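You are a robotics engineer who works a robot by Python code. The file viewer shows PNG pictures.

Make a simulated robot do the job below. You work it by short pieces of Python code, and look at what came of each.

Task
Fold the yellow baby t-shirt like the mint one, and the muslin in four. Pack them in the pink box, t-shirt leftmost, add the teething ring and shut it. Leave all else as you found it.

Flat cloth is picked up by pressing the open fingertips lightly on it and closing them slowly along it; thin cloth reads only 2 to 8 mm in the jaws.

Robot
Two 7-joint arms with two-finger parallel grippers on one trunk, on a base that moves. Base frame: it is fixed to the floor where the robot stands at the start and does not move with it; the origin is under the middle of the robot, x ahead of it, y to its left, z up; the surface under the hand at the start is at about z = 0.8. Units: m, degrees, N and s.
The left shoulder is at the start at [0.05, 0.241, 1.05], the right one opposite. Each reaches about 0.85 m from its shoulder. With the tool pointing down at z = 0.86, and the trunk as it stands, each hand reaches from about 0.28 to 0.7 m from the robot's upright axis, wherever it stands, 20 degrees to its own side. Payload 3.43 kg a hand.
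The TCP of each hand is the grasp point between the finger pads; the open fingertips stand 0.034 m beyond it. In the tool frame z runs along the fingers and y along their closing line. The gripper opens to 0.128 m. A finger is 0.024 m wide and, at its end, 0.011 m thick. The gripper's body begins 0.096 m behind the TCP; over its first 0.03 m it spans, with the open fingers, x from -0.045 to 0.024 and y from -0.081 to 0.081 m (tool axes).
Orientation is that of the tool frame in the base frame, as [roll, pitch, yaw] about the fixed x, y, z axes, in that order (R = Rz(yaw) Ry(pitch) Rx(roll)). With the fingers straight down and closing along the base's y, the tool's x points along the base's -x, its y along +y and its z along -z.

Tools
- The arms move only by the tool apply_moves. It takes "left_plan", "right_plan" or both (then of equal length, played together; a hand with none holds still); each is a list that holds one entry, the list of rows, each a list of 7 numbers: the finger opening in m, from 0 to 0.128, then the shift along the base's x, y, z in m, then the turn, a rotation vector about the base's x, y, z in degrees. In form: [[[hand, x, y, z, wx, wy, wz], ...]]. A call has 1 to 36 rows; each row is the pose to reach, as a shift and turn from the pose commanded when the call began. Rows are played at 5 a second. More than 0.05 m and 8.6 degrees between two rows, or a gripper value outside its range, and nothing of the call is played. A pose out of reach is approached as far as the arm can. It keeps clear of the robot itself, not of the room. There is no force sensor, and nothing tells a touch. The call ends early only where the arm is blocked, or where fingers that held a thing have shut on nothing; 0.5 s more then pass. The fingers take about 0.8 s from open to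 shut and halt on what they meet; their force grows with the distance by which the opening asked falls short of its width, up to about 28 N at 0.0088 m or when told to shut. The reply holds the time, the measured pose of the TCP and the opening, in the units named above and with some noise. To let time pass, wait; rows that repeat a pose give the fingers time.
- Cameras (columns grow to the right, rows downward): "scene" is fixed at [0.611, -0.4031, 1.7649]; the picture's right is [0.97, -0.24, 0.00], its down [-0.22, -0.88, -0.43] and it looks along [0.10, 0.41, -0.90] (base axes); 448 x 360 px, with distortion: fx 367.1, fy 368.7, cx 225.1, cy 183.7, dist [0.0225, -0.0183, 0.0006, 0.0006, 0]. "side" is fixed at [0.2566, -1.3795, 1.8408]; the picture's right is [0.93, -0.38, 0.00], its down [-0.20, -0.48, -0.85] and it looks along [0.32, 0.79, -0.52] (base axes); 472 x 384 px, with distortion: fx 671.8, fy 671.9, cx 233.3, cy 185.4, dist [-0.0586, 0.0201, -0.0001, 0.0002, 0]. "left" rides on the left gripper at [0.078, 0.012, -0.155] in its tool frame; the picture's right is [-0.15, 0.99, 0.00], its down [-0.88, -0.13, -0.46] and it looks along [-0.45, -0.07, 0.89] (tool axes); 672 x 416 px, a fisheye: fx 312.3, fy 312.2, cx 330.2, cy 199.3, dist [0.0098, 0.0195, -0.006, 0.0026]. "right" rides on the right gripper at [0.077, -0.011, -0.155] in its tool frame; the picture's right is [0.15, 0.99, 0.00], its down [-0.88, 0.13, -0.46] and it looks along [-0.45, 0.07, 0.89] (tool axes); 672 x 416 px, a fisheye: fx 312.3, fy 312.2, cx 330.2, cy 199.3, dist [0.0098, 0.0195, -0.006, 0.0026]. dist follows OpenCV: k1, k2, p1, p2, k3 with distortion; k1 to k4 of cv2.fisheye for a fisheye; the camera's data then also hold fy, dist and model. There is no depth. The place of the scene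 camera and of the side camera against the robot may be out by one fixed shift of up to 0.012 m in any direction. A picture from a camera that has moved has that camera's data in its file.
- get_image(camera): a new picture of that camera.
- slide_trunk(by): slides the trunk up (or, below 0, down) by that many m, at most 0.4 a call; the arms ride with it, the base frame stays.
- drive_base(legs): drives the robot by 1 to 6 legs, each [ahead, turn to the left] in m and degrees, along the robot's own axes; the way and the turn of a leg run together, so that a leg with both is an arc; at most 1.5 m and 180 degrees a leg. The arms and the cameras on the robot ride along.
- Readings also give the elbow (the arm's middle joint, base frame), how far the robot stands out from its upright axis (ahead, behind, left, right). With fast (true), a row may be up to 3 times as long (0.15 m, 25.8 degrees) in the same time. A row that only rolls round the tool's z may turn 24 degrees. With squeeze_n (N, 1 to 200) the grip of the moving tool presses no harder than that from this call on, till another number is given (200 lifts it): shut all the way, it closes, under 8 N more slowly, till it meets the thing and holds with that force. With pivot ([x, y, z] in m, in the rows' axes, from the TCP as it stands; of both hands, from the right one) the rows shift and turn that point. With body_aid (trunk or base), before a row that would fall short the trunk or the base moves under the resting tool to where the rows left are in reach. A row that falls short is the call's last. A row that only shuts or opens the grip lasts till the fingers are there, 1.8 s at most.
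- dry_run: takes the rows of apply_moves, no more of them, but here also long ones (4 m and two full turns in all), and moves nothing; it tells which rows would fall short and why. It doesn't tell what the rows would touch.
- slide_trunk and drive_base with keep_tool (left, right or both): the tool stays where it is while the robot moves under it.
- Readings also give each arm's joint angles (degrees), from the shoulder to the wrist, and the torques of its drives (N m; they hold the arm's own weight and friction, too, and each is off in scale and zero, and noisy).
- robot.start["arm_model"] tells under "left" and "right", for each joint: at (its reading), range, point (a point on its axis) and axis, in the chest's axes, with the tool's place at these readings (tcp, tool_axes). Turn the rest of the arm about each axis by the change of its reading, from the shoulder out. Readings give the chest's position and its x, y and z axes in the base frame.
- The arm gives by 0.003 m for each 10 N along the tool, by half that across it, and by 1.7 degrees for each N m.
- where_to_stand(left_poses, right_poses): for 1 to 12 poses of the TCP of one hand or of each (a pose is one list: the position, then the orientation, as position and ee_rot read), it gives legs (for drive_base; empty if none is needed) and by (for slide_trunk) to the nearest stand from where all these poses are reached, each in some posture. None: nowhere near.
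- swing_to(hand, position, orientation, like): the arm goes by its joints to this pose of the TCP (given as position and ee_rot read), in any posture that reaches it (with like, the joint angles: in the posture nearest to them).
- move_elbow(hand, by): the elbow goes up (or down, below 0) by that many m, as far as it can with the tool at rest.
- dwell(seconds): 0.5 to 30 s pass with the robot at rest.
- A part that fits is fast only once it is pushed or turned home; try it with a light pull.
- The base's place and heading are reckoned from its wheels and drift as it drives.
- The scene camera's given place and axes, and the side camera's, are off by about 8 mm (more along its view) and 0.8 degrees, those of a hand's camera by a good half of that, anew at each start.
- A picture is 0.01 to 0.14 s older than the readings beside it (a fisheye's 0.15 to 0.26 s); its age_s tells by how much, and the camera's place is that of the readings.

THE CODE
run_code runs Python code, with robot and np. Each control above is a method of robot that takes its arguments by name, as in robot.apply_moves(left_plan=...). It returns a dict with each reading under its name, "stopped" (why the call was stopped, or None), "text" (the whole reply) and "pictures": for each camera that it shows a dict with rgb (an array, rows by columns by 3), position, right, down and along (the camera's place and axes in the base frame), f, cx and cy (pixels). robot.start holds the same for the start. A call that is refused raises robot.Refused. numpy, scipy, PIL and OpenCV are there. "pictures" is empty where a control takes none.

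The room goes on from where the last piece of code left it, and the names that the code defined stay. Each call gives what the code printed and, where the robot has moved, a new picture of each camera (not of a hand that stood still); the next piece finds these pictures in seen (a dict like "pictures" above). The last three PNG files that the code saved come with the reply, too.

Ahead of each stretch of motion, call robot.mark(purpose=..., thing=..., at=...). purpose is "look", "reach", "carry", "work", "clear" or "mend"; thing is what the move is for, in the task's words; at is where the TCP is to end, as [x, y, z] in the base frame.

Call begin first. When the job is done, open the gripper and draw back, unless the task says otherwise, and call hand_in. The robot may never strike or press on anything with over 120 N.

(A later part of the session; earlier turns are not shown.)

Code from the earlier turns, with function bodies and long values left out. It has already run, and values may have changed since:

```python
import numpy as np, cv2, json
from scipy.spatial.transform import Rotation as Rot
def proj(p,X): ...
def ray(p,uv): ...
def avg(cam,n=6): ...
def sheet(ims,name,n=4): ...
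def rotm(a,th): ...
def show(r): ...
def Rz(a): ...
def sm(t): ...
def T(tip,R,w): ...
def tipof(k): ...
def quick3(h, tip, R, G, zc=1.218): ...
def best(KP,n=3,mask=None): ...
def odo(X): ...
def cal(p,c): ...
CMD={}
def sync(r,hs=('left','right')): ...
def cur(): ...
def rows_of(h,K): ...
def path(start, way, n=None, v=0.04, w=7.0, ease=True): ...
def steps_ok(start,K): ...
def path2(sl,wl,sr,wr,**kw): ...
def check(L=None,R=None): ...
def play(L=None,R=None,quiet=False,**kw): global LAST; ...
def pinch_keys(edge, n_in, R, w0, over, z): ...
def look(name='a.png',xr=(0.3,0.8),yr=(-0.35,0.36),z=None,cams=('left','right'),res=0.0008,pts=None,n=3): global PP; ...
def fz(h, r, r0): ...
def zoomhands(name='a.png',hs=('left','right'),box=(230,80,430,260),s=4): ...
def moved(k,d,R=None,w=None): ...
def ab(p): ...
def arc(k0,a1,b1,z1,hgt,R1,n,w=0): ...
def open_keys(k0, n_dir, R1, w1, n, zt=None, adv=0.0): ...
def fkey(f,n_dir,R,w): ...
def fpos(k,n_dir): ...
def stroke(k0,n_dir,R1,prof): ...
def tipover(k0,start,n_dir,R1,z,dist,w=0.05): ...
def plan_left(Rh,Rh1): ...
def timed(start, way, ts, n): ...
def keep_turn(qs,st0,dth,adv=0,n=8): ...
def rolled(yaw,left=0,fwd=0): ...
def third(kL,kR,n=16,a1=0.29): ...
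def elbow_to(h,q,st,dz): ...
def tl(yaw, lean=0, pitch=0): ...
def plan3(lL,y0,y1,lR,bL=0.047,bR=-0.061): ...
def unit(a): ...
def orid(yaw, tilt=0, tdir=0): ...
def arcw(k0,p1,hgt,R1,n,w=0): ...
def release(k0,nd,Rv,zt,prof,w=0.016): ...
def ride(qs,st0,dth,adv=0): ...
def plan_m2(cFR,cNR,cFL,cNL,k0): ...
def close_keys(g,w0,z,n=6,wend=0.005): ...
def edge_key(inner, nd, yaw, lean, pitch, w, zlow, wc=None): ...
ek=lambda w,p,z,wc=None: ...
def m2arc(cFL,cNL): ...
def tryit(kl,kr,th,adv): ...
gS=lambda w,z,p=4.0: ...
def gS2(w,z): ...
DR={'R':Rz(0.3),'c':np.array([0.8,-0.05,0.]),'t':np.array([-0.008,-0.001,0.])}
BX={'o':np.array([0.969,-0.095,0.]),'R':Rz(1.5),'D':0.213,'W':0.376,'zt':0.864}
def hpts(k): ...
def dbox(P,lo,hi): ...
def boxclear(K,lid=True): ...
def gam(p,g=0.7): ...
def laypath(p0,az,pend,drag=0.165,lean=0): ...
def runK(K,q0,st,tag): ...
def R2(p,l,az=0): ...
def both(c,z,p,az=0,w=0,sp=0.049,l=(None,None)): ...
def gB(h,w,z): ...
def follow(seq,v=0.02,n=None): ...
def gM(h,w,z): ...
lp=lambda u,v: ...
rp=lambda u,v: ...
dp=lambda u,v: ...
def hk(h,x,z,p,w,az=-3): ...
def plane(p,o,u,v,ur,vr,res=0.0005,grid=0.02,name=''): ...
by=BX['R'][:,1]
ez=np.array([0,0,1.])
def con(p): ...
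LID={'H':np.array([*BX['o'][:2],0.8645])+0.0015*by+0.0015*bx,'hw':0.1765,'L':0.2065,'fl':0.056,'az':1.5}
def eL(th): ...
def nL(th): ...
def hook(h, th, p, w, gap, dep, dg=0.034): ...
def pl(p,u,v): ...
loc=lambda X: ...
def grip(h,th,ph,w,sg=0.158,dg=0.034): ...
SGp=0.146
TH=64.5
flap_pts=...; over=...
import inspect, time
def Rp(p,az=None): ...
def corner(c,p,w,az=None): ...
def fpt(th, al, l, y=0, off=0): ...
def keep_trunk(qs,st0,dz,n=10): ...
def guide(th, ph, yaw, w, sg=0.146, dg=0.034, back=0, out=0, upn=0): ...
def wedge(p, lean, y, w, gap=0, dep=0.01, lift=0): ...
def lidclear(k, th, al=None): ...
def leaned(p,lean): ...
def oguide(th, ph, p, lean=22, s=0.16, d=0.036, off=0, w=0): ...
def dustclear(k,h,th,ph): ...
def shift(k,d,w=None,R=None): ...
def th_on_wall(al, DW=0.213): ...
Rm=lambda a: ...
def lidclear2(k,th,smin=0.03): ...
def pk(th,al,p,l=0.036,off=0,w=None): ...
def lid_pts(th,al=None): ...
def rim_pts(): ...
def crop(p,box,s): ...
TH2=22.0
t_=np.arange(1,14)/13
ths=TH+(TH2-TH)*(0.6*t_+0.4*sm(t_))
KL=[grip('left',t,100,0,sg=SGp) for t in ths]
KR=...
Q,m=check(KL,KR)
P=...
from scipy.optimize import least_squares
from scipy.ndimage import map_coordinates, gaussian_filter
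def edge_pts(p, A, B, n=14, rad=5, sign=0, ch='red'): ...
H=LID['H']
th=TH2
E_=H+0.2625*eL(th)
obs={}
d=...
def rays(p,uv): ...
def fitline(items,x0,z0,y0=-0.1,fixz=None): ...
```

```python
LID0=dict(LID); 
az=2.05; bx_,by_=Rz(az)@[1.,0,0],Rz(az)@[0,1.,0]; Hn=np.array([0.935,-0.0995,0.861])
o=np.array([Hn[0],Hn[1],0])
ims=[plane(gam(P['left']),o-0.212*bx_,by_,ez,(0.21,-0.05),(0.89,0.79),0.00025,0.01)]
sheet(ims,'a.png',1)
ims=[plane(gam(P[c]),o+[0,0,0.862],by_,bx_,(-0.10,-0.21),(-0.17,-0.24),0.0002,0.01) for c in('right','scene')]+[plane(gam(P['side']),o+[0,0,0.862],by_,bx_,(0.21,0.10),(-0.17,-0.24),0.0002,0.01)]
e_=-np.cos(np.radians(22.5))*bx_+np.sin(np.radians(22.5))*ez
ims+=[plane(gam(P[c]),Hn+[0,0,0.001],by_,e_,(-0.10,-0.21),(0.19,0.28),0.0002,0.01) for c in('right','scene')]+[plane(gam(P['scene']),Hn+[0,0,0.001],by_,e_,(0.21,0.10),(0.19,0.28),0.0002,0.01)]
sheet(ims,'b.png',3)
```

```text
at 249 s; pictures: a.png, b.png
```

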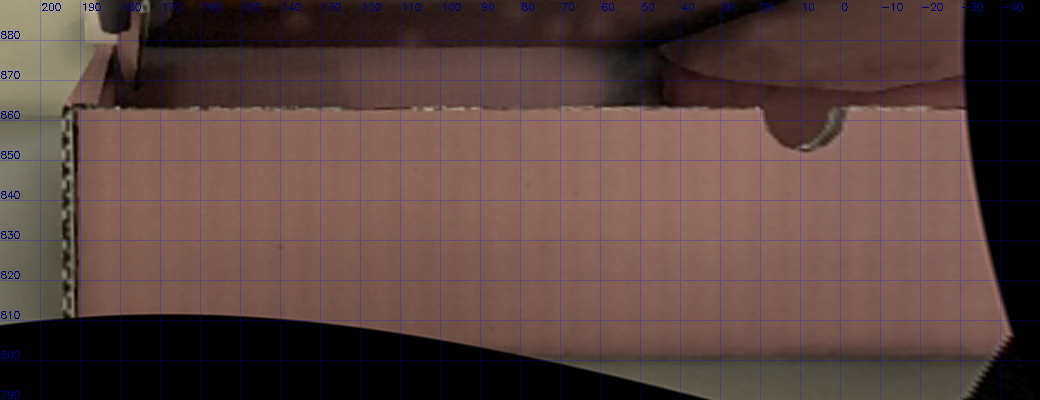

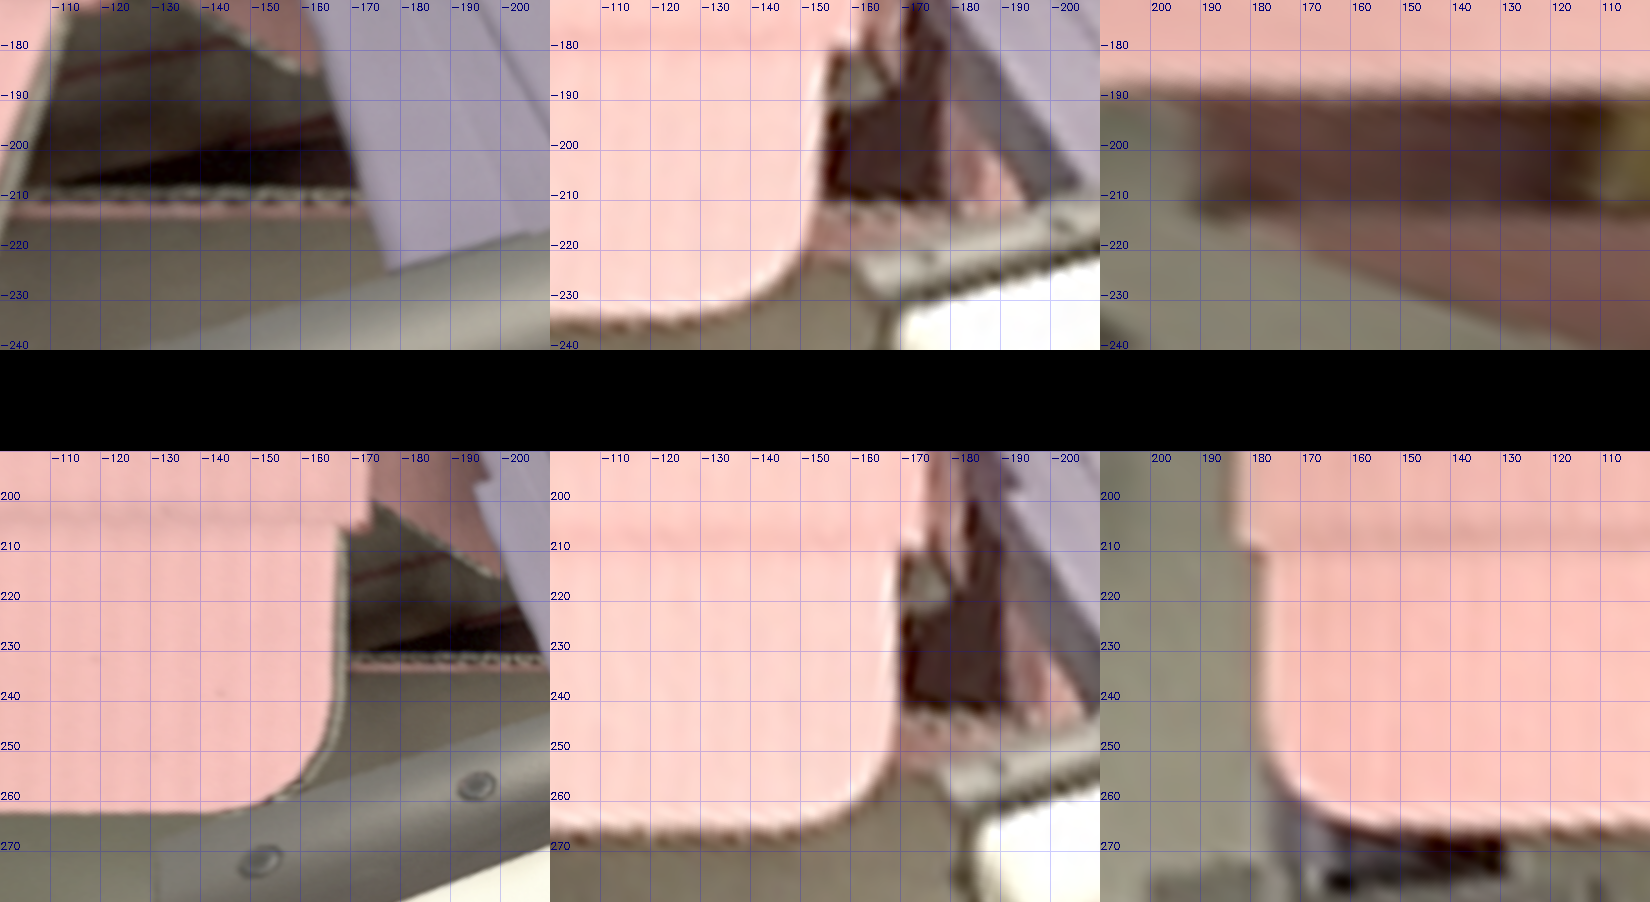

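```python
kLa=CMD['left']; kLb=grip('left',19.5,100,0,sg=SGp); eOld=eL(19.5)
LID.update(H=np.array([0.935,-0.096,0.8605]),az=2.05,L=0.205,fl=0.058); bx,by=Rz(2.05)@[1.,0,0],Rz(2.05)@[0,1.,0]
BX.update(o=np.array([0.935,-0.096,0]),R=Rz(2.05),D=0.2095,zt=0.862)
def wedge(p,lean,y,w,gap=0,dep=0.012,lift=0):
    R1=Rp(p); R=leaned(p,lean); E=LID['H']+y*by+0.0005*bx+0.0005*ez
    return T(E+(0.012+gap)*R1[:,0]+dep*R1[:,2]+lift*ez,R,w)
k1=CMD['right']
for p_,ln,YH in[(49,20,-0.066),(50,20,-0.066),(49,16,-0.07)]:
    wayC=[shift(k1,-0.022*by+0.012*ez),shift(k1,-0.02*by+0.058*ez+0.035*bx),wedge(p_-2,ln+3,YH-0.025,0,lift=0.055,dep=-0.025),wedge(p_,ln,YH,0,lift=0.018),wedge(p_,ln,YH,0)]
    KC=path(k1,wayC,v=0.028); Q,m=check(R=KC)
    print([round(float(lidclear2(k,22.6)),3) for k in KC],[(t,round(float(lidclear2(KC[-1],t)),4)) for t in(17,18,19,20,21,22)],hpts(KC[-1])[:,0].max().round(3))
    d=robot.dry_run(right_plan=[rows_of('right',KC)]); print(d['text'][:200])
```

```text
{'wall_l': (0.064, 0), 'tab_l': (0.058, 0), 'body_l': (0.155, 0), 'lim_l': (0.042, 0), 'wall_r': (0.504, 12), 'tab_r': (0.106, 13), 'body_r': (0.151, 13), 'lim_r': (0.027, 13), 'arms': (0.184, 13)}
   rows {'right': 14} {'right': [68.0, 4.0, -82.0, 30.0, -108.0, 23.0, 18.0]}
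[0.019, 0.017, 0.016, 0.027, 0.03, 0.034, 0.04, 0.048, 0.054, 0.057, 0.048, 0.03, 0.014, -0.001] [(17, 0.007), (18, 0.0065), (19, 0.0056), (20, 0.0037), (21, 0.0018), (22, -0.0001)] 0.966
every row is in reach
   {'wall_l': (0.064, 0), 'tab_l': (0.058, 0), 'body_l': (0.155, 0), 'lim_l': (0.042, 0), 'wall_r': (0.504, 11), 'tab_r': (0.105, 12), 'body_r': (0.152, 12), 'lim_r': (0.028, 12), 'arms': (0.183, 12)}
   rows {'right': 13} {'right': [68.0, 5.0, -83.0, 31.0, -111.0, 22.0, 21.0]}
[0.019, 0.017, 0.018, 0.028, 0.032, 0.036, 0.044, 0.051, 0.057, 0.05, 0.033, 0.013, -0.001] [(17, 0.0065), (18, 0.0056), (19, 0.0037), (20, 0.0018), (21, -0.0001), (22, -0.0005)] 0.966
every row is in reach
   {'wall_l': (0.064, 0), 'tab_l': (0.058, 0), 'body_l': (0.155, 0), 'lim_l': (0.042, 0), 'wall_r': (0.498, 11), 'tab_r': (0.11, 12), 'body_r': (0.151, 12), 'lim_r': (0.027, 12), 'arms': (0.179, 12)}
   rows {'right': 13} {'right': [69.0, 4.0, -85.0, 32.0, -121.0, 25.0, 33.0]}
[0.019, 0.017, 0.018, 0.028, 0.032, 0.036, 0.045, 0.052, 0.057, 0.05, 0.033, 0.016, 0.0] [(17, 0.0068), (18, 0.0064), (19, 0.0059), (20, 0.0052), (21, 0.0033), (22, 0.0013)] 0.966
every row is in reach
at 249 s; pictures: scene, side
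```

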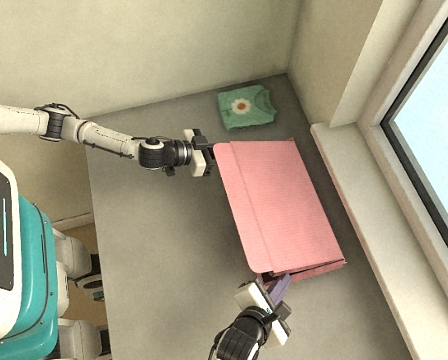

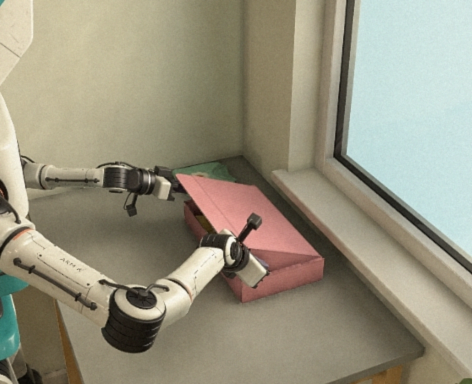

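```python
p_,ln,YH=48.5,17,-0.07
wayC=[shift(k1,-0.022*by+0.012*ez),shift(k1,-0.02*by+0.058*ez+0.035*bx),wedge(p_-2,ln+3,YH-0.025,0,lift=0.055,dep=-0.025),wedge(p_,ln,YH,0,lift=0.02),wedge(p_,ln,YH,0,lift=0.005)]
KC=path(k1,wayC,v=0.028)+[wedge(p_,ln,YH,0)]; n=len(KC)
KL=timed(kLa,[kLb],[7],n); Q,m=check(KL,KC)
d=robot.dry_run(left_plan=[rows_of('left',KL)],right_plan=[rows_of('right',KC)]); print(d['text'][:200])
if 'every row is in reach' in d['text']:
    robot.mark(purpose='reach',thing='pink box (rear edge, to steady it)',at=KC[-1][0].round(3).tolist())
    r=play(KL,KC); show(r)
    P={c:cal(avg(c,3),c) for c in ['scene','side','left','right']}
    cv=lid_pts(20.3)+[rim_pts()]
    sheet([over(P['side'],cv,(170,150,340,310),5),over(P['scene'],cv,(200,120,360,300),4)],'a.png',2)
    sheet([over(P['right'],cv,(130,40,530,300),3)],'b.png',1)
```

```text
{'wall_l': (0.063, 0), 'tab_l': (0.042, 6), 'body_l': (0.15, 6), 'lim_l': (0.042, 0), 'wall_r': (0.5, 13), 'tab_r': (0.11, 13), 'body_r': (0.151, 13), 'lim_r': (0.027, 13), 'arms': (0.186, 13)}
   rows {'left': 14, 'right': 14} {'left': [16.0, 28.0, -38.0, 101.0, -23.0, -45.0, 70.0], 'right': [69.0, 4.0, -84.0, 31.0, -116.0, 25.0, 29.0]}
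every row is in reach
   left err mm [0.3 0.3 2.1] tip [0.7869 0.0699 0.8841] w 0.0025 tq [7.98, 1.2, 2.22, 3.24, 0.36, 0.57, 0.02]
   right err mm [0.3 0.6 3.1] tip [ 0.9553 -0.1645  0.8653] w 0.0 tq [12.74, -0.86, 2.62, 0.38, -0.2, -0.04, 0.11]
t 252.3 stopped None base [0.1554, -0.1503, 2.2] chest [0.1557, -0.1512, 1.2255] out [0.81, 0.28, 0.45, 0.3]
  left [0.7547, 0.0689, 0.8951] [-153.0, 68.8, -149.5] w 0.0025 q [15.3, 27.9, -37.3, 100.4, -24.5, -44.2, 70.6] elb [0.282, 0.229, 0.96] tq [7.98, 1.2, 2.22, 3.24, 0.36, 0.57, 0.02]
  right [0.9313, -0.1755, 0.8867] [-162.7, -48.7, 2.0] w 0.0 q [69.4, 3.6, -84.1, 30.9, -115.4, 24.4, 28.0] elb [0.506, -0.38, 1.118] tq [12.74, -0.86, 2.62, 0.38, -0.2, -0.04, 0.11]
at 252 s; pictures: scene, right, left, side, a.png, b.png
```

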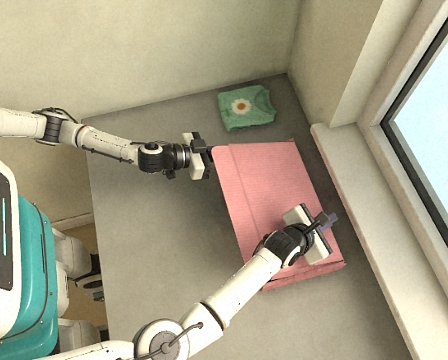

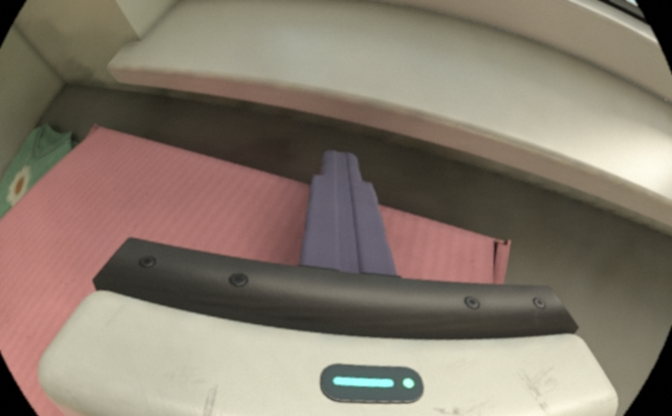

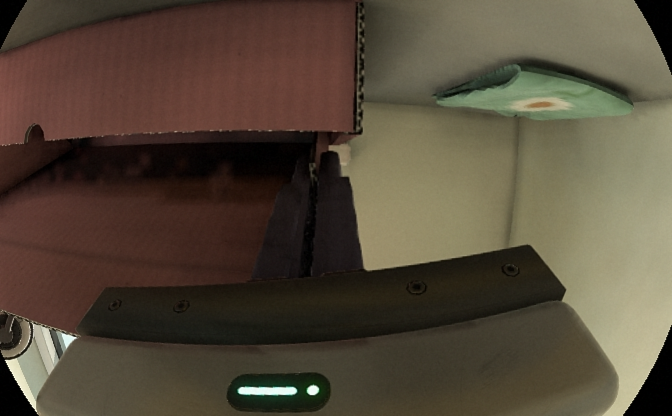

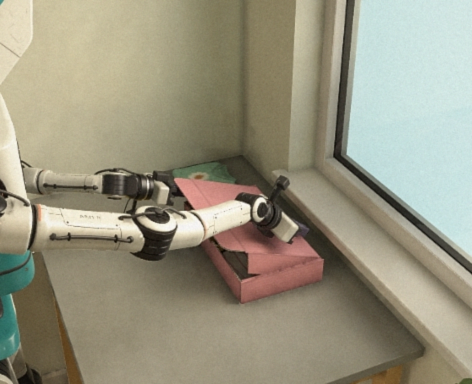

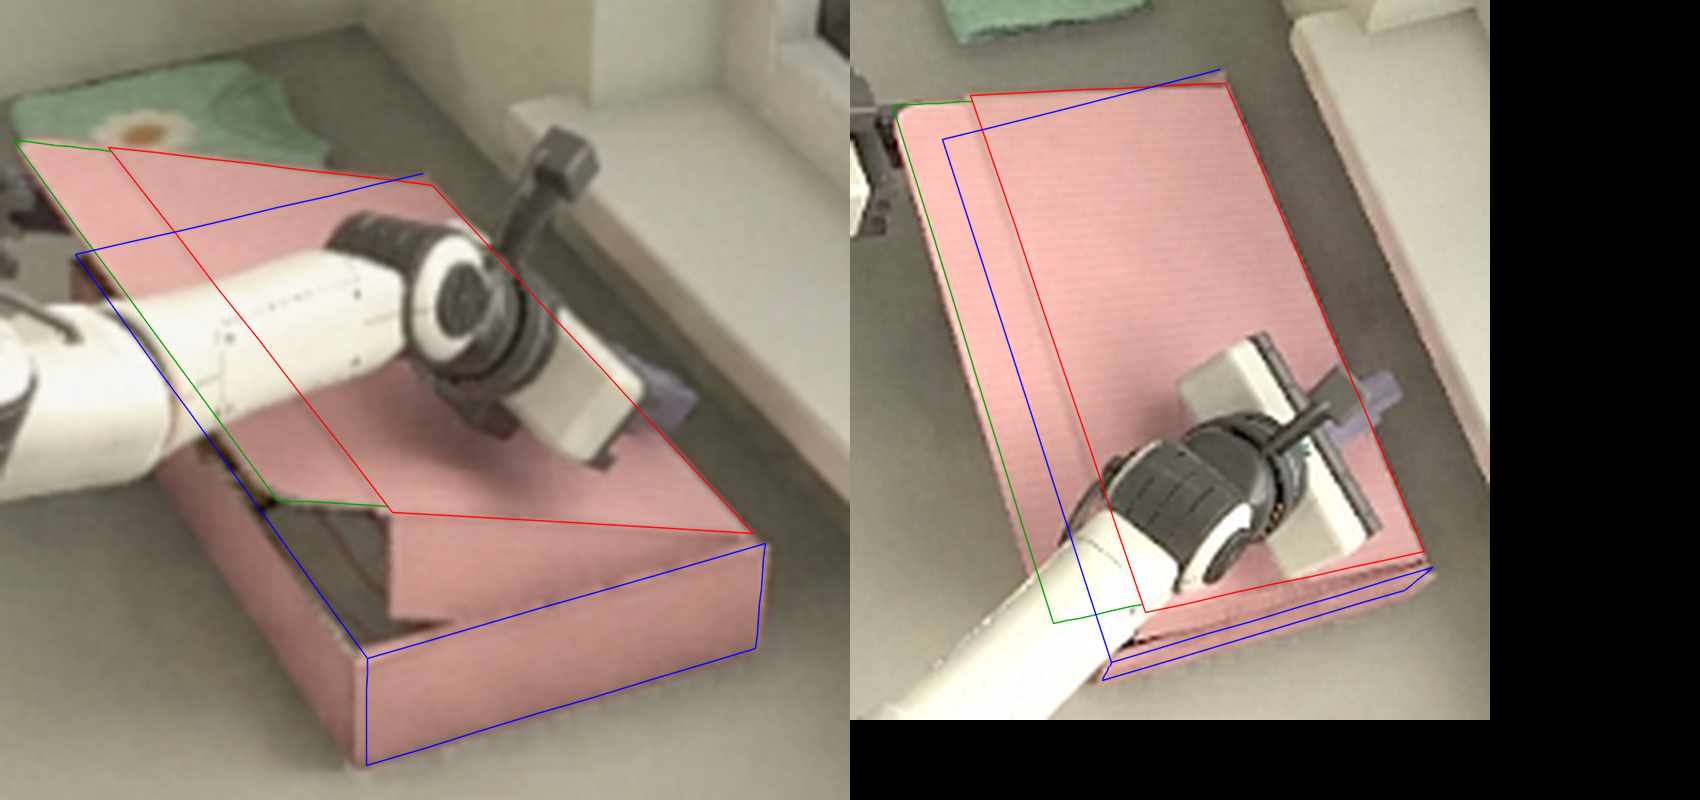

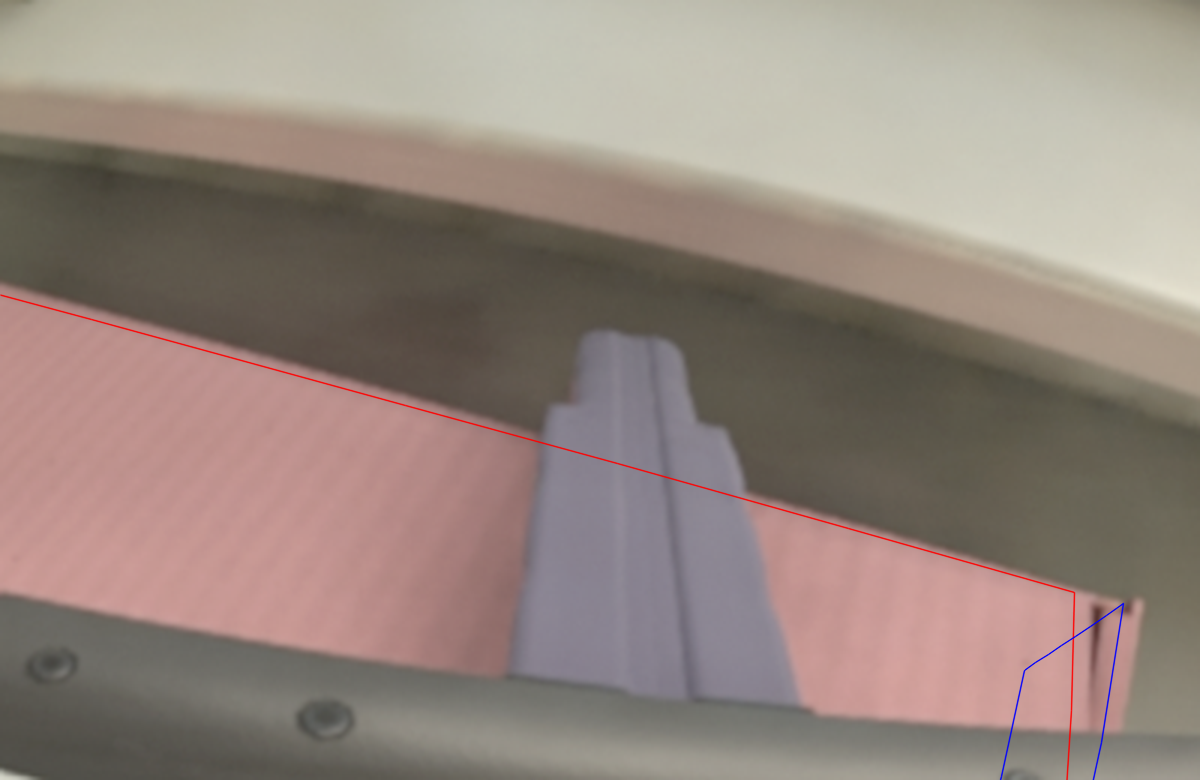

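```python
YP=-0.036; WP=0.10; TS=24
def pk(th,al,p,l=0.036,off=0,w=None): return corner(fpt(th,al,l,YP,off),p,WP if w is None else w)
kL=CMD['left']; Rm=lambda a: rotm(kL[1][:,2],np.radians(a))@kL[1]
pre=pk(TS,-TS,62,off=0.014)
wayD=[shift(kL,0.004*eOld,0.016),shift(kL,0.07*eOld,0.016),shift(kL,0.128*eOld-0.06*by,0.02,Rm(10)),T(np.array([0.658,-0.07,0.945]),Rm(70),0.04),T(np.array([0.662,-0.12,0.995]),Rm(140),0.08),T(np.array([0.69,-0.138,0.998]),rotm(pre[1][:,2],np.radians(-12))@pre[1],0.1),pre]
KD=[shift(kL,0*ez,0.016)]+path(kL,wayD,v=0.035,w=8.2); Q,m=check(L=KD)
for t in(20,24,27): print(t,[round(float(lidclear(k,t)),3) for k in KD])
print(boxclear(KD,False)); print(Q['left'][::4].round(0))
d=robot.dry_run(left_plan=[rows_of('left',KD)]); print(d['text'][:300])
print([round(float(np.degrees(Rot.from_matrix(k[1]@kL[1].T).magnitude()))) for k in KD])
```

```text
{'wall_l': (0.041, 4), 'tab_l': (0.042, 0), 'body_l': (0.07, 13), 'lim_l': (0.012, 27), 'wall_r': (0.5, 0), 'tab_r': (0.112, 0), 'body_r': (0.151, 0), 'lim_r': (0.027, 0), 'arms': (0.043, 32)}
   rows {'left': 33} {'left': [64.0, 13.0, -87.0, 107.0, 3.0, -94.0, -93.0]}
20 [0.007, 0.008, 0.008, 0.008, 0.009, 0.011, 0.017, 0.017, 0.015, 0.015, 0.017, 0.019, 0.021, 0.023, 0.024, 0.026, 0.029, 0.036, 0.039, 0.038, 0.038, 0.038, 0.039, 0.04, 0.039, 0.038, 0.036, 0.032, 0.029, 0.027, 0.026, 0.027, 0.029]
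24 [0.009, 0.018, 0.022, 0.024, 0.026, 0.029, 0.035, 0.034, 0.031, 0.028, 0.027, 0.025, 0.025, 0.024, 0.025, 0.027, 0.029, 0.031, 0.036, 0.042, 0.046, 0.044, 0.042, 0.041, 0.04, 0.038, 0.035, 0.031, 0.027, 0.022, 0.014, 0.009, 0.011]
27 [0.015, 0.023, 0.032, 0.035, 0.038, 0.043, 0.049, 0.048, 0.044, 0.041, 0.039, 0.036, 0.034, 0.032, 0.031, 0.03, 0.03, 0.032, 0.035, 0.038, 0.042, 0.046, 0.048, 0.047, 0.045, 0.042, 0.037, 0.032, 0.027, 0.022, 0.014, 0.001, 0.001]
{'front': (0.0195, 0), 'left': (0.0054, 0), 'right': (0.1365, 32), 'back': (0.1389, 0), 'floor': (0.0379, 0)}
[[  16.   28.  -38.  100.  -23.  -44.   70.]
 [   6.   34.  -37.  118.  -26.  -53.   70.]
 [   8.   27.  -49.  125.  -35.  -68.   52.]
 [  17.   25.  -61.  124.  -36.  -78.   26.]
 [  27.   22.  -70.  122.  -34.  -86.   -2.]
 [  38.   18.  -77.  122.  -28.  -96.  -31.]
 [  48.   16.  -83.  121.  -20. -101.  -56.]
 [  58.   13.  -84.  117.   -5. -102.  -77.]
 [  64.   13.  -87.  107.    3.  -94.  -93.]]
left hand would fall short: row 31, 32, 33 (row 31: the arm would meet the robot's body; short by 0.002 m and 59.0 degrees; another posture of the arm reaches the last pose; with body_aid the robot looks for a place from which the rows are in reach)
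[0, 0, 0, 0, 1, 4, 8, 12, 19, 26, 34, 41, 49, 57, 65, 73, 82, 90, 98, 106, 114, 122, 130, 137, 144, 151, 158, 164, 170, 175, 179, 175, 170]
at 252 s; pictures: scene, side
```

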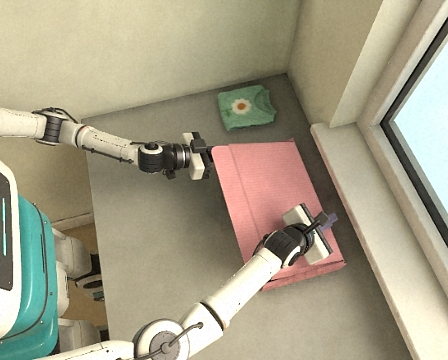

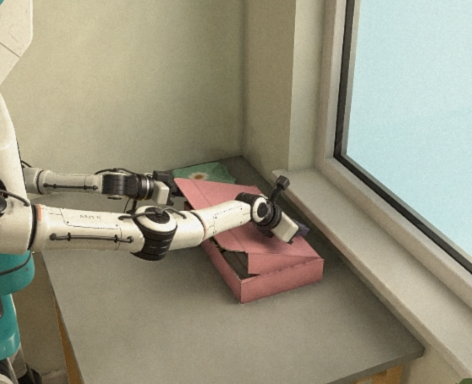

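```python
wayD=[shift(kL,0.004*eOld,0.016),shift(kL,0.07*eOld,0.016),shift(kL,0.128*eOld-0.06*by,0.02,Rm(10)),T(np.array([0.658,-0.07,0.945]),Rm(70),0.04),T(np.array([0.672,-0.128,0.997]),rotm(pre[1][:,2],np.radians(-24))@Rp(65),0.1)]
KD=[shift(kL,0*ez,0.016)]+path(kL,wayD,v=0.035,w=8.3); Q,m=check(L=KD)
print([round(float(min(lidclear(k,t) for t in(20,24,27))),3) for k in KD]); print(round(float(np.degrees(Rot.from_matrix(KD[-1][1]@kL[1].T).magnitude()))))
d=robot.dry_run(left_plan=[rows_of('left',KD)]); print(d['text'][:300])
if 'every row is in reach' in d['text'] and m['wall_l'][0]>0.03:
    robot.mark(purpose='reach',thing='pink box front flap',at=KD[-1][0].round(3).tolist())
    r=play(L=KD); show(r)
    P={c:cal(avg(c,3),c) for c in ['scene','side','left','right']}
    cv=lid_pts(23)+[rim_pts()]
    sheet([over(P['side'],cv,(170,150,340,310),5),over(P['scene'],cv,(200,120,360,300),4)],'a.png',2)
    sheet([over(P['left'],cv,(0,0,672,330),2)],'b.png',1)
```

```text
{'wall_l': (0.041, 4), 'tab_l': (0.042, 0), 'body_l': (0.07, 13), 'lim_l': (0.01, 28), 'wall_r': (0.5, 0), 'tab_r': (0.112, 0), 'body_r': (0.151, 0), 'lim_r': (0.027, 0), 'arms': (0.075, 28)}
   rows {'left': 29} {'left': [57.0, 13.0, -85.0, 118.0, -7.0, -105.0, -73.0]}
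[0.007, 0.008, 0.008, 0.008, 0.009, 0.013, 0.017, 0.016, 0.015, 0.016, 0.018, 0.02, 0.022, 0.023, 0.025, 0.026, 0.028, 0.029, 0.031, 0.032, 0.033, 0.033, 0.034, 0.034, 0.034, 0.035, 0.035, 0.035, 0.035]
166
every row is in reach
   left err mm [-0.   0.9  0.2] tip [ 0.672  -0.127   0.9972] w 0.1006 tq [10.25, -2.22, 4.23, 2.15, -0.91, 0.13, 0.11]
t 259.3 stopped None base [0.1554, -0.1503, 2.2] chest [0.1563, -0.1511, 1.2252] out [0.81, 0.28, 0.35, 0.3]
  left [0.6413, -0.1289, 1.0117] [139.7, -56.1, 49.1] w 0.1006 q [56.6, 13.4, -84.5, 118.4, -7.3, -105.4, -73.0] elb [0.452, 0.153, 1.058] tq [10.25, -2.22, 4.23, 2.15, -0.91, 0.13, 0.11]
  right [0.9306, -0.1754, 0.8843] [-163.0, -48.2, 2.2] w 0.0 q [69.5, 3.5, -84.0, 30.7, -115.0, 25.0, 27.7] elb [0.507, -0.379, 1.118] tq [14.24, -1.4, 2.87, 0.37, -0.09, -0.3, 0.1]
at 259 s; pictures: scene, left, side, a.png, b.png
```

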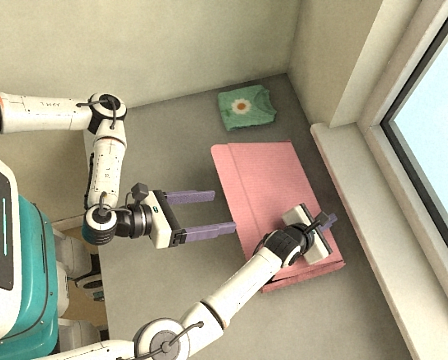

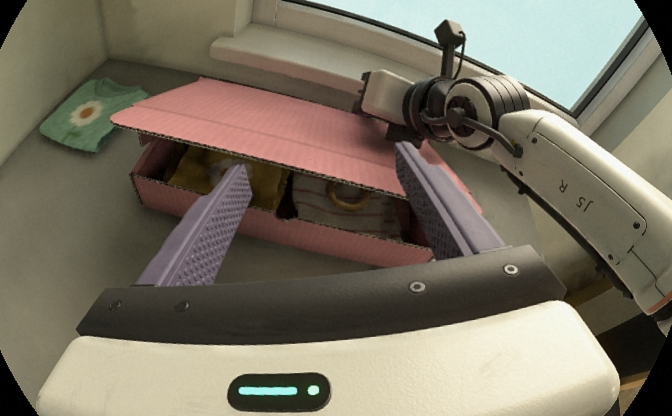

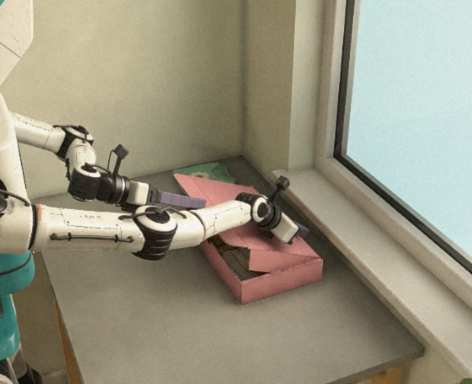

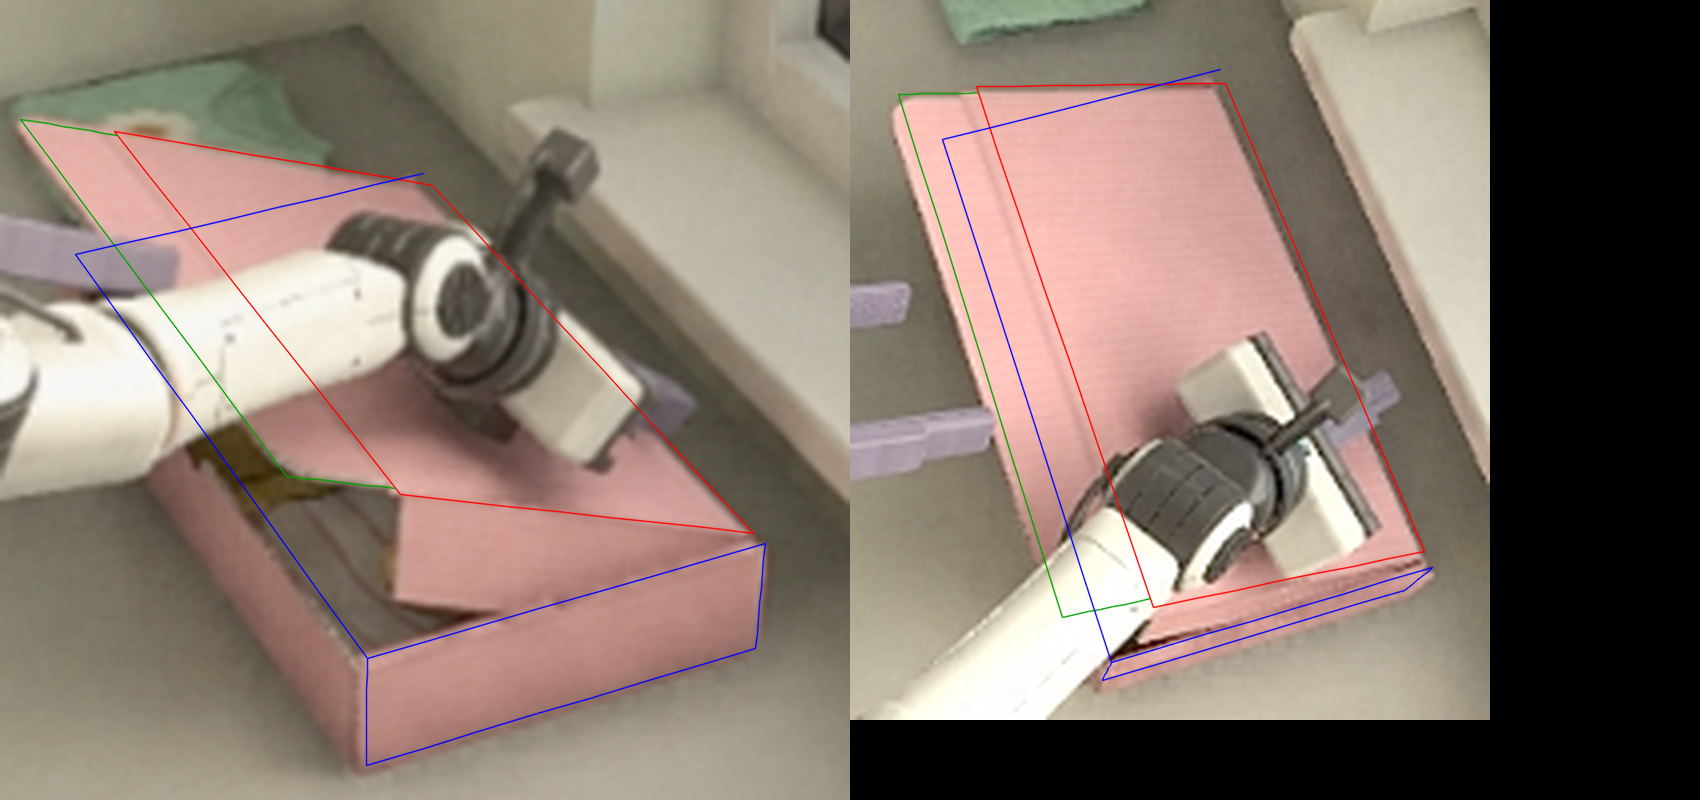

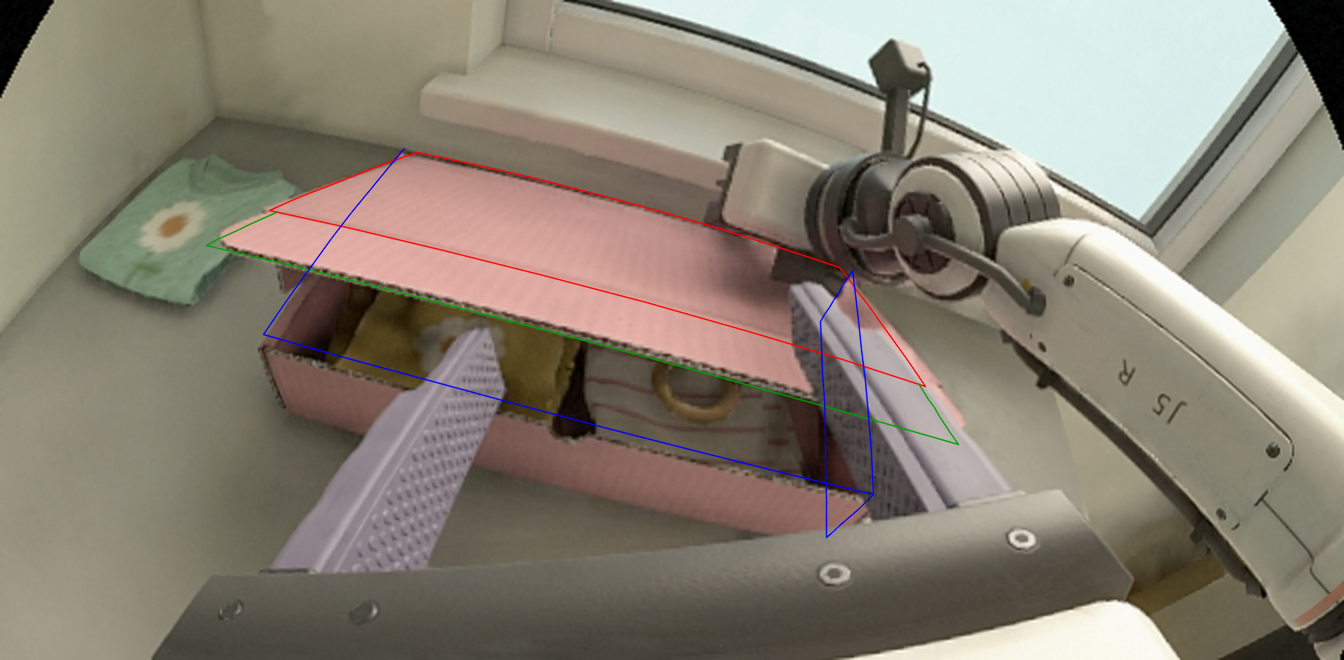

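```python
H=LID['H']
def hinge_fit(P,ys={'scene':(0.16,0.0),'right':(0.15,0.0),'side':(0.17,0.12)}):
    it=[(P[c],edge_pts(P[c],H+a*by,H+b*by,rad=7 if c!='right' else 12)) for c,(a,b) in ys.items()]
    it.append((P['right'],edge_pts(P['right'],H-0.10*by,H-0.165*by,rad=12)))
    print('scene',fitline(it[:1],0.93,0.86,fixz=0.8605),'right',fitline([it[1],it[-1]],0.93,0.86,fixz=0.8605))
hinge_fit(P)
o=np.array([H[0],H[1],0.862])
ims=[plane(gam(P['left']),o,by,bx,(0.21,-0.21),(-0.18,-0.25),0.0003,0.01),plane(gam(P['left']),H+[0,0,0.00125],by,eL(23.5),(0.21,-0.21),(0.18,0.29),0.0003,0.01),plane(gam(P['scene']),H+[0,0,0.00125],by,eL(23.5),(0.21,-0.21),(0.18,0.29),0.0003,0.01)]
sheet(ims,'a.png',1)
sheet([over(P['right'],lid_pts(23)+[rim_pts()],(130,40,530,300),3)],'b.png',1)
```

```text
scene (array([0.9291, 3.2222, 3.027 ]), [-0.0]) right (array([0.932, 0.86 , 2.99 ]), [0.1, -0.1])
at 259 s; pictures: a.png, b.png
```

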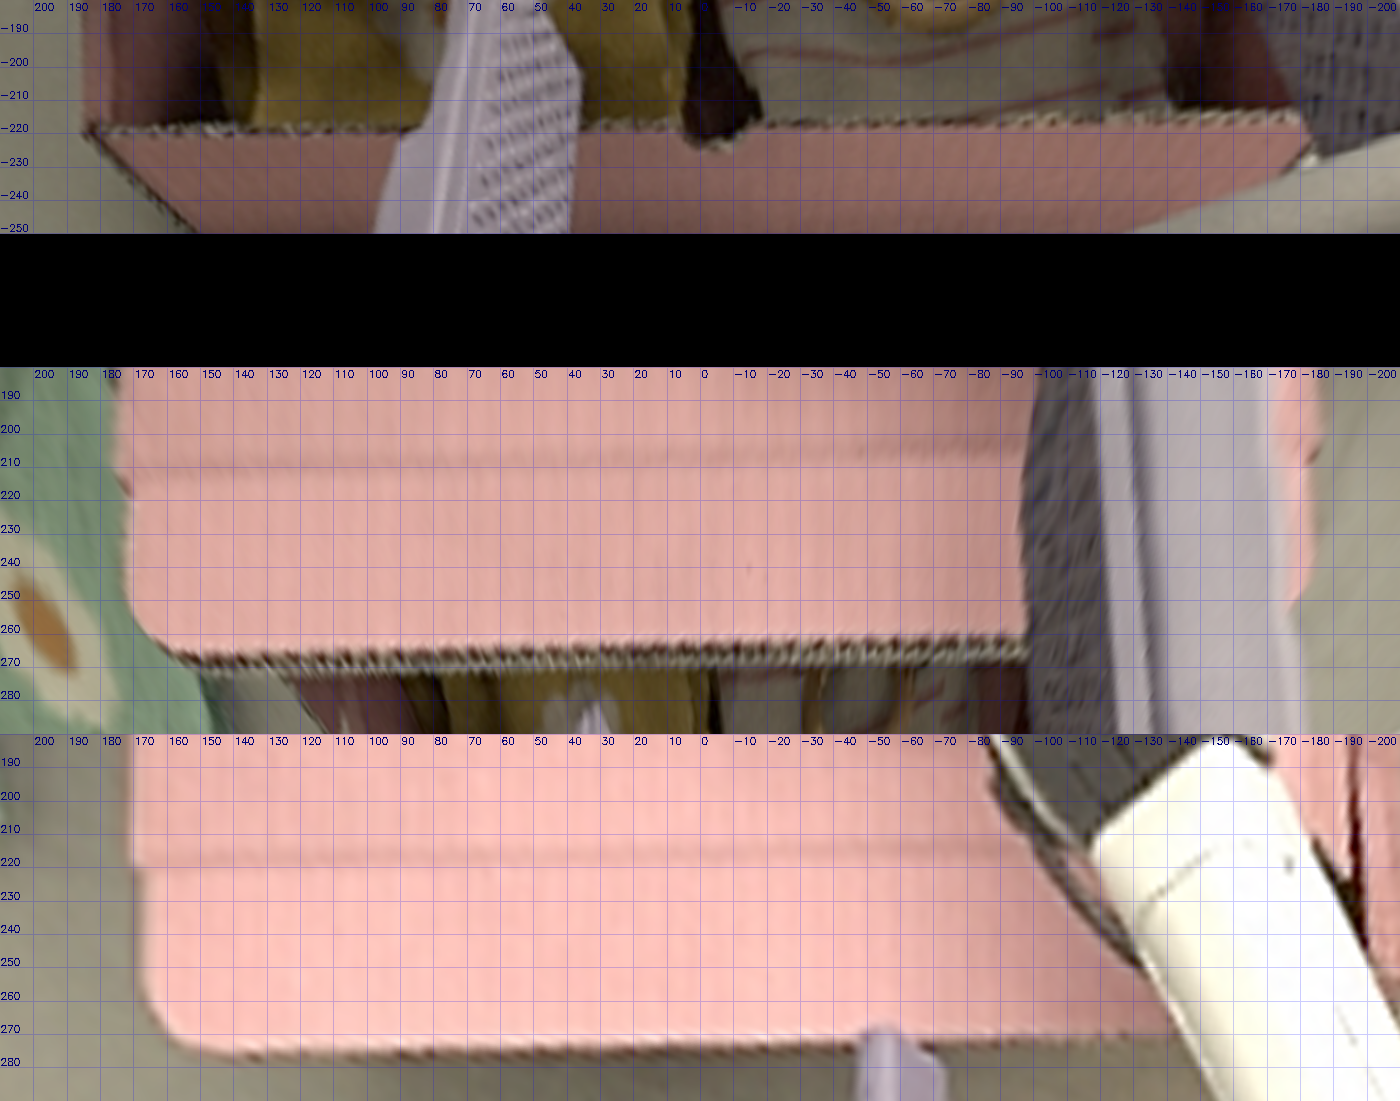

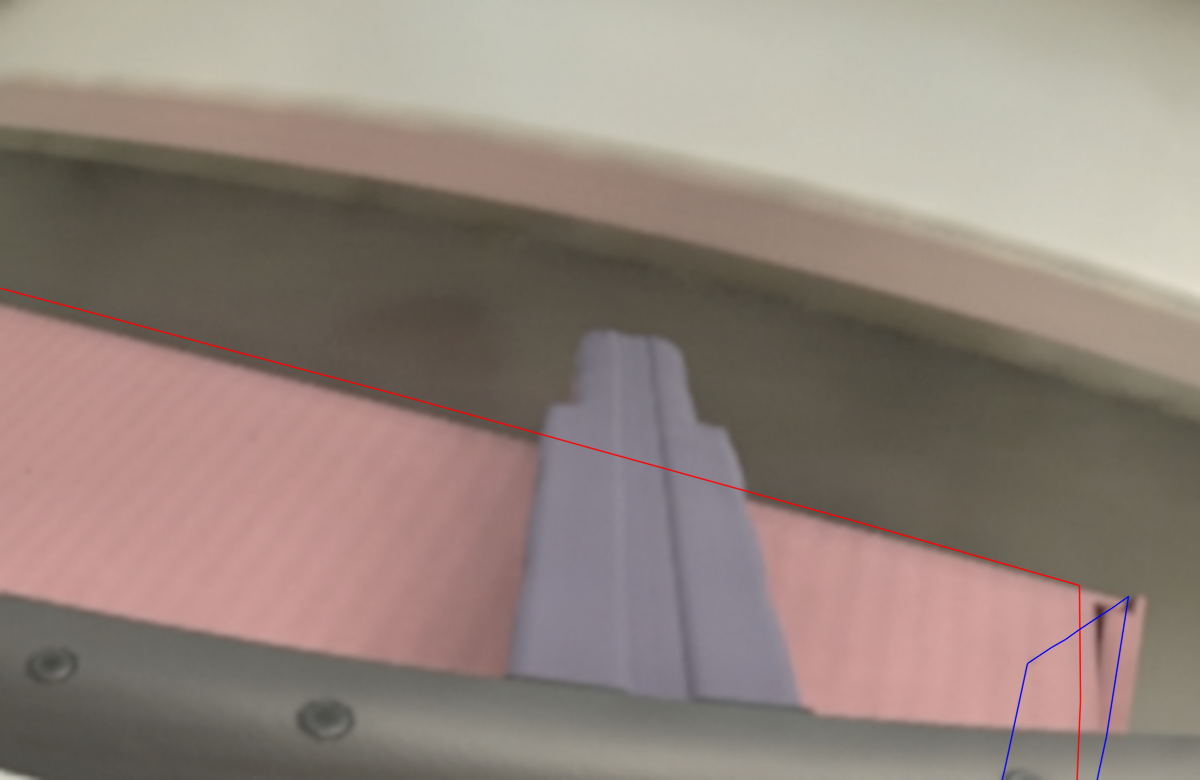

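```python
LID.update(H=np.array([0.930,-0.0965,0.8605]),az=3.0,L=0.2055,fl=0.058); bx,by=Rz(3.0)@[1.,0,0],Rz(3.0)@[0,1.,0]
BX.update(o=np.array([0.930,-0.0965,0]),R=Rz(3.0),D=0.211,zt=0.862)
def pk(th,al,p,l=0.036,off=0,w=None,dx=0): return corner(fpt(th,al,l,YP,off)+dx*bx,p,WP if w is None else w)
k0=CMD['left']; TS=23.5
wayE=[pk(TS,-TS,63,off=0.014),pk(TS-1,-TS+1,63),pk(10,-10,67),pk(0.9,0,72),pk(1.5,25,75,dx=0.001),pk(2.8,45,77,dx=0.002),pk(5.5,63,78,dx=0.003),pk(11,65,81,dx=0.003),pk(17.5,67,85,dx=0.003)]
KE=timed(k0,wayE,[4,5,8,11,13,15,17.5,20.5,24],24); Q,m=check(L=KE); print(boxclear(KE,False))
print(np.array([tipof(k) for k in KE])[:,[0,2]].round(3).tolist())
d=robot.dry_run(left_plan=[rows_of('left',KE)]); print(d['text'][:300])
if 'every row is in reach' in d['text'] and m['wall_l'][0]>0.03 and m['arms'][0]>0.025:
    robot.mark(purpose='work',thing='pink box front flap',at=KE[-1][0].round(3).tolist())
    r=play(L=KE); show(r)
    P={c:cal(avg(c,3),c) for c in ['scene','side','left','right']}
    cv=lid_pts(17.5,67)+[rim_pts()]
    sheet([over(P['side'],cv,(170,150,340,310),5),over(P['scene'],cv,(200,120,360,300),4)],'a.png',2)
    sheet([over(P['left'],cv,(0,0,672,330),2)],'b.png',1)
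```

```text
{'wall_l': (0.153, 0), 'tab_l': (0.046, 15), 'body_l': (0.114, 11), 'lim_l': (0.013, 0), 'wall_r': (0.5, 0), 'tab_r': (0.111, 0), 'body_r': (0.151, 0), 'lim_r': (0.026, 0), 'arms': (0.04, 3)}
   rows {'left': 24} {'left': [54.0, 7.0, -108.0, 88.0, -31.0, -92.0, -70.0]}
{'front': (0.0027, 17), 'left': (0.152, 17), 'right': (0.0801, 17), 'back': (0.2071, 23), 'floor': (0.0387, 15)}
[[0.696, 0.996], [0.711, 0.993], [0.72, 0.988], [0.722, 0.981], [0.715, 0.965], [0.709, 0.948], [0.703, 0.93], [0.699, 0.915], [0.697, 0.9], [0.695, 0.887], [0.694, 0.876], [0.696, 0.869], [0.698, 0.863], [0.701, 0.86], [0.705, 0.858], [0.71, 0.858], [0.714, 0.86], [0.716, 0.862], [0.717, 0.868], [0.718, 0.876], [0.72, 0.883], [0.721, 0.889], [0.723, 0.895], [0.725, 0.902]]
every row is in reach
   left err mm [0.3 0.4 0.4] tip [ 0.7253 -0.1428  0.9022] w 0.1006 tq [10.87, -3.98, 4.25, 1.48, -0.76, -0.24, 0.08]
t 265.1 stopped None base [0.1554, -0.1503, 2.2] chest [0.1557, -0.1512, 1.2252] out [0.81, 0.28, 0.32, 0.3]
  left [0.6915, -0.1447, 0.905] [179.1, -85.2, 4.1] w 0.1006 q [53.8, 7.3, -107.3, 87.4, -31.6, -91.7, -69.9] elb [0.444, 0.121, 1.037] tq [10.87, -3.98, 4.25, 1.48, -0.76, -0.24, 0.08]
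  right [0.9338, -0.1767, 0.8899] [-162.7, -49.3, 1.8] w 0.0 q [69.7, 3.7, -84.3, 31.0, -116.3, 24.1, 29.1] elb [0.507, -0.38, 1.119] tq [8.31, -2.93, 1.16, 0.73, 0.37, 1.33, 0.03]
at 265 s; pictures: scene, right, left, side, a.png, b.png
```

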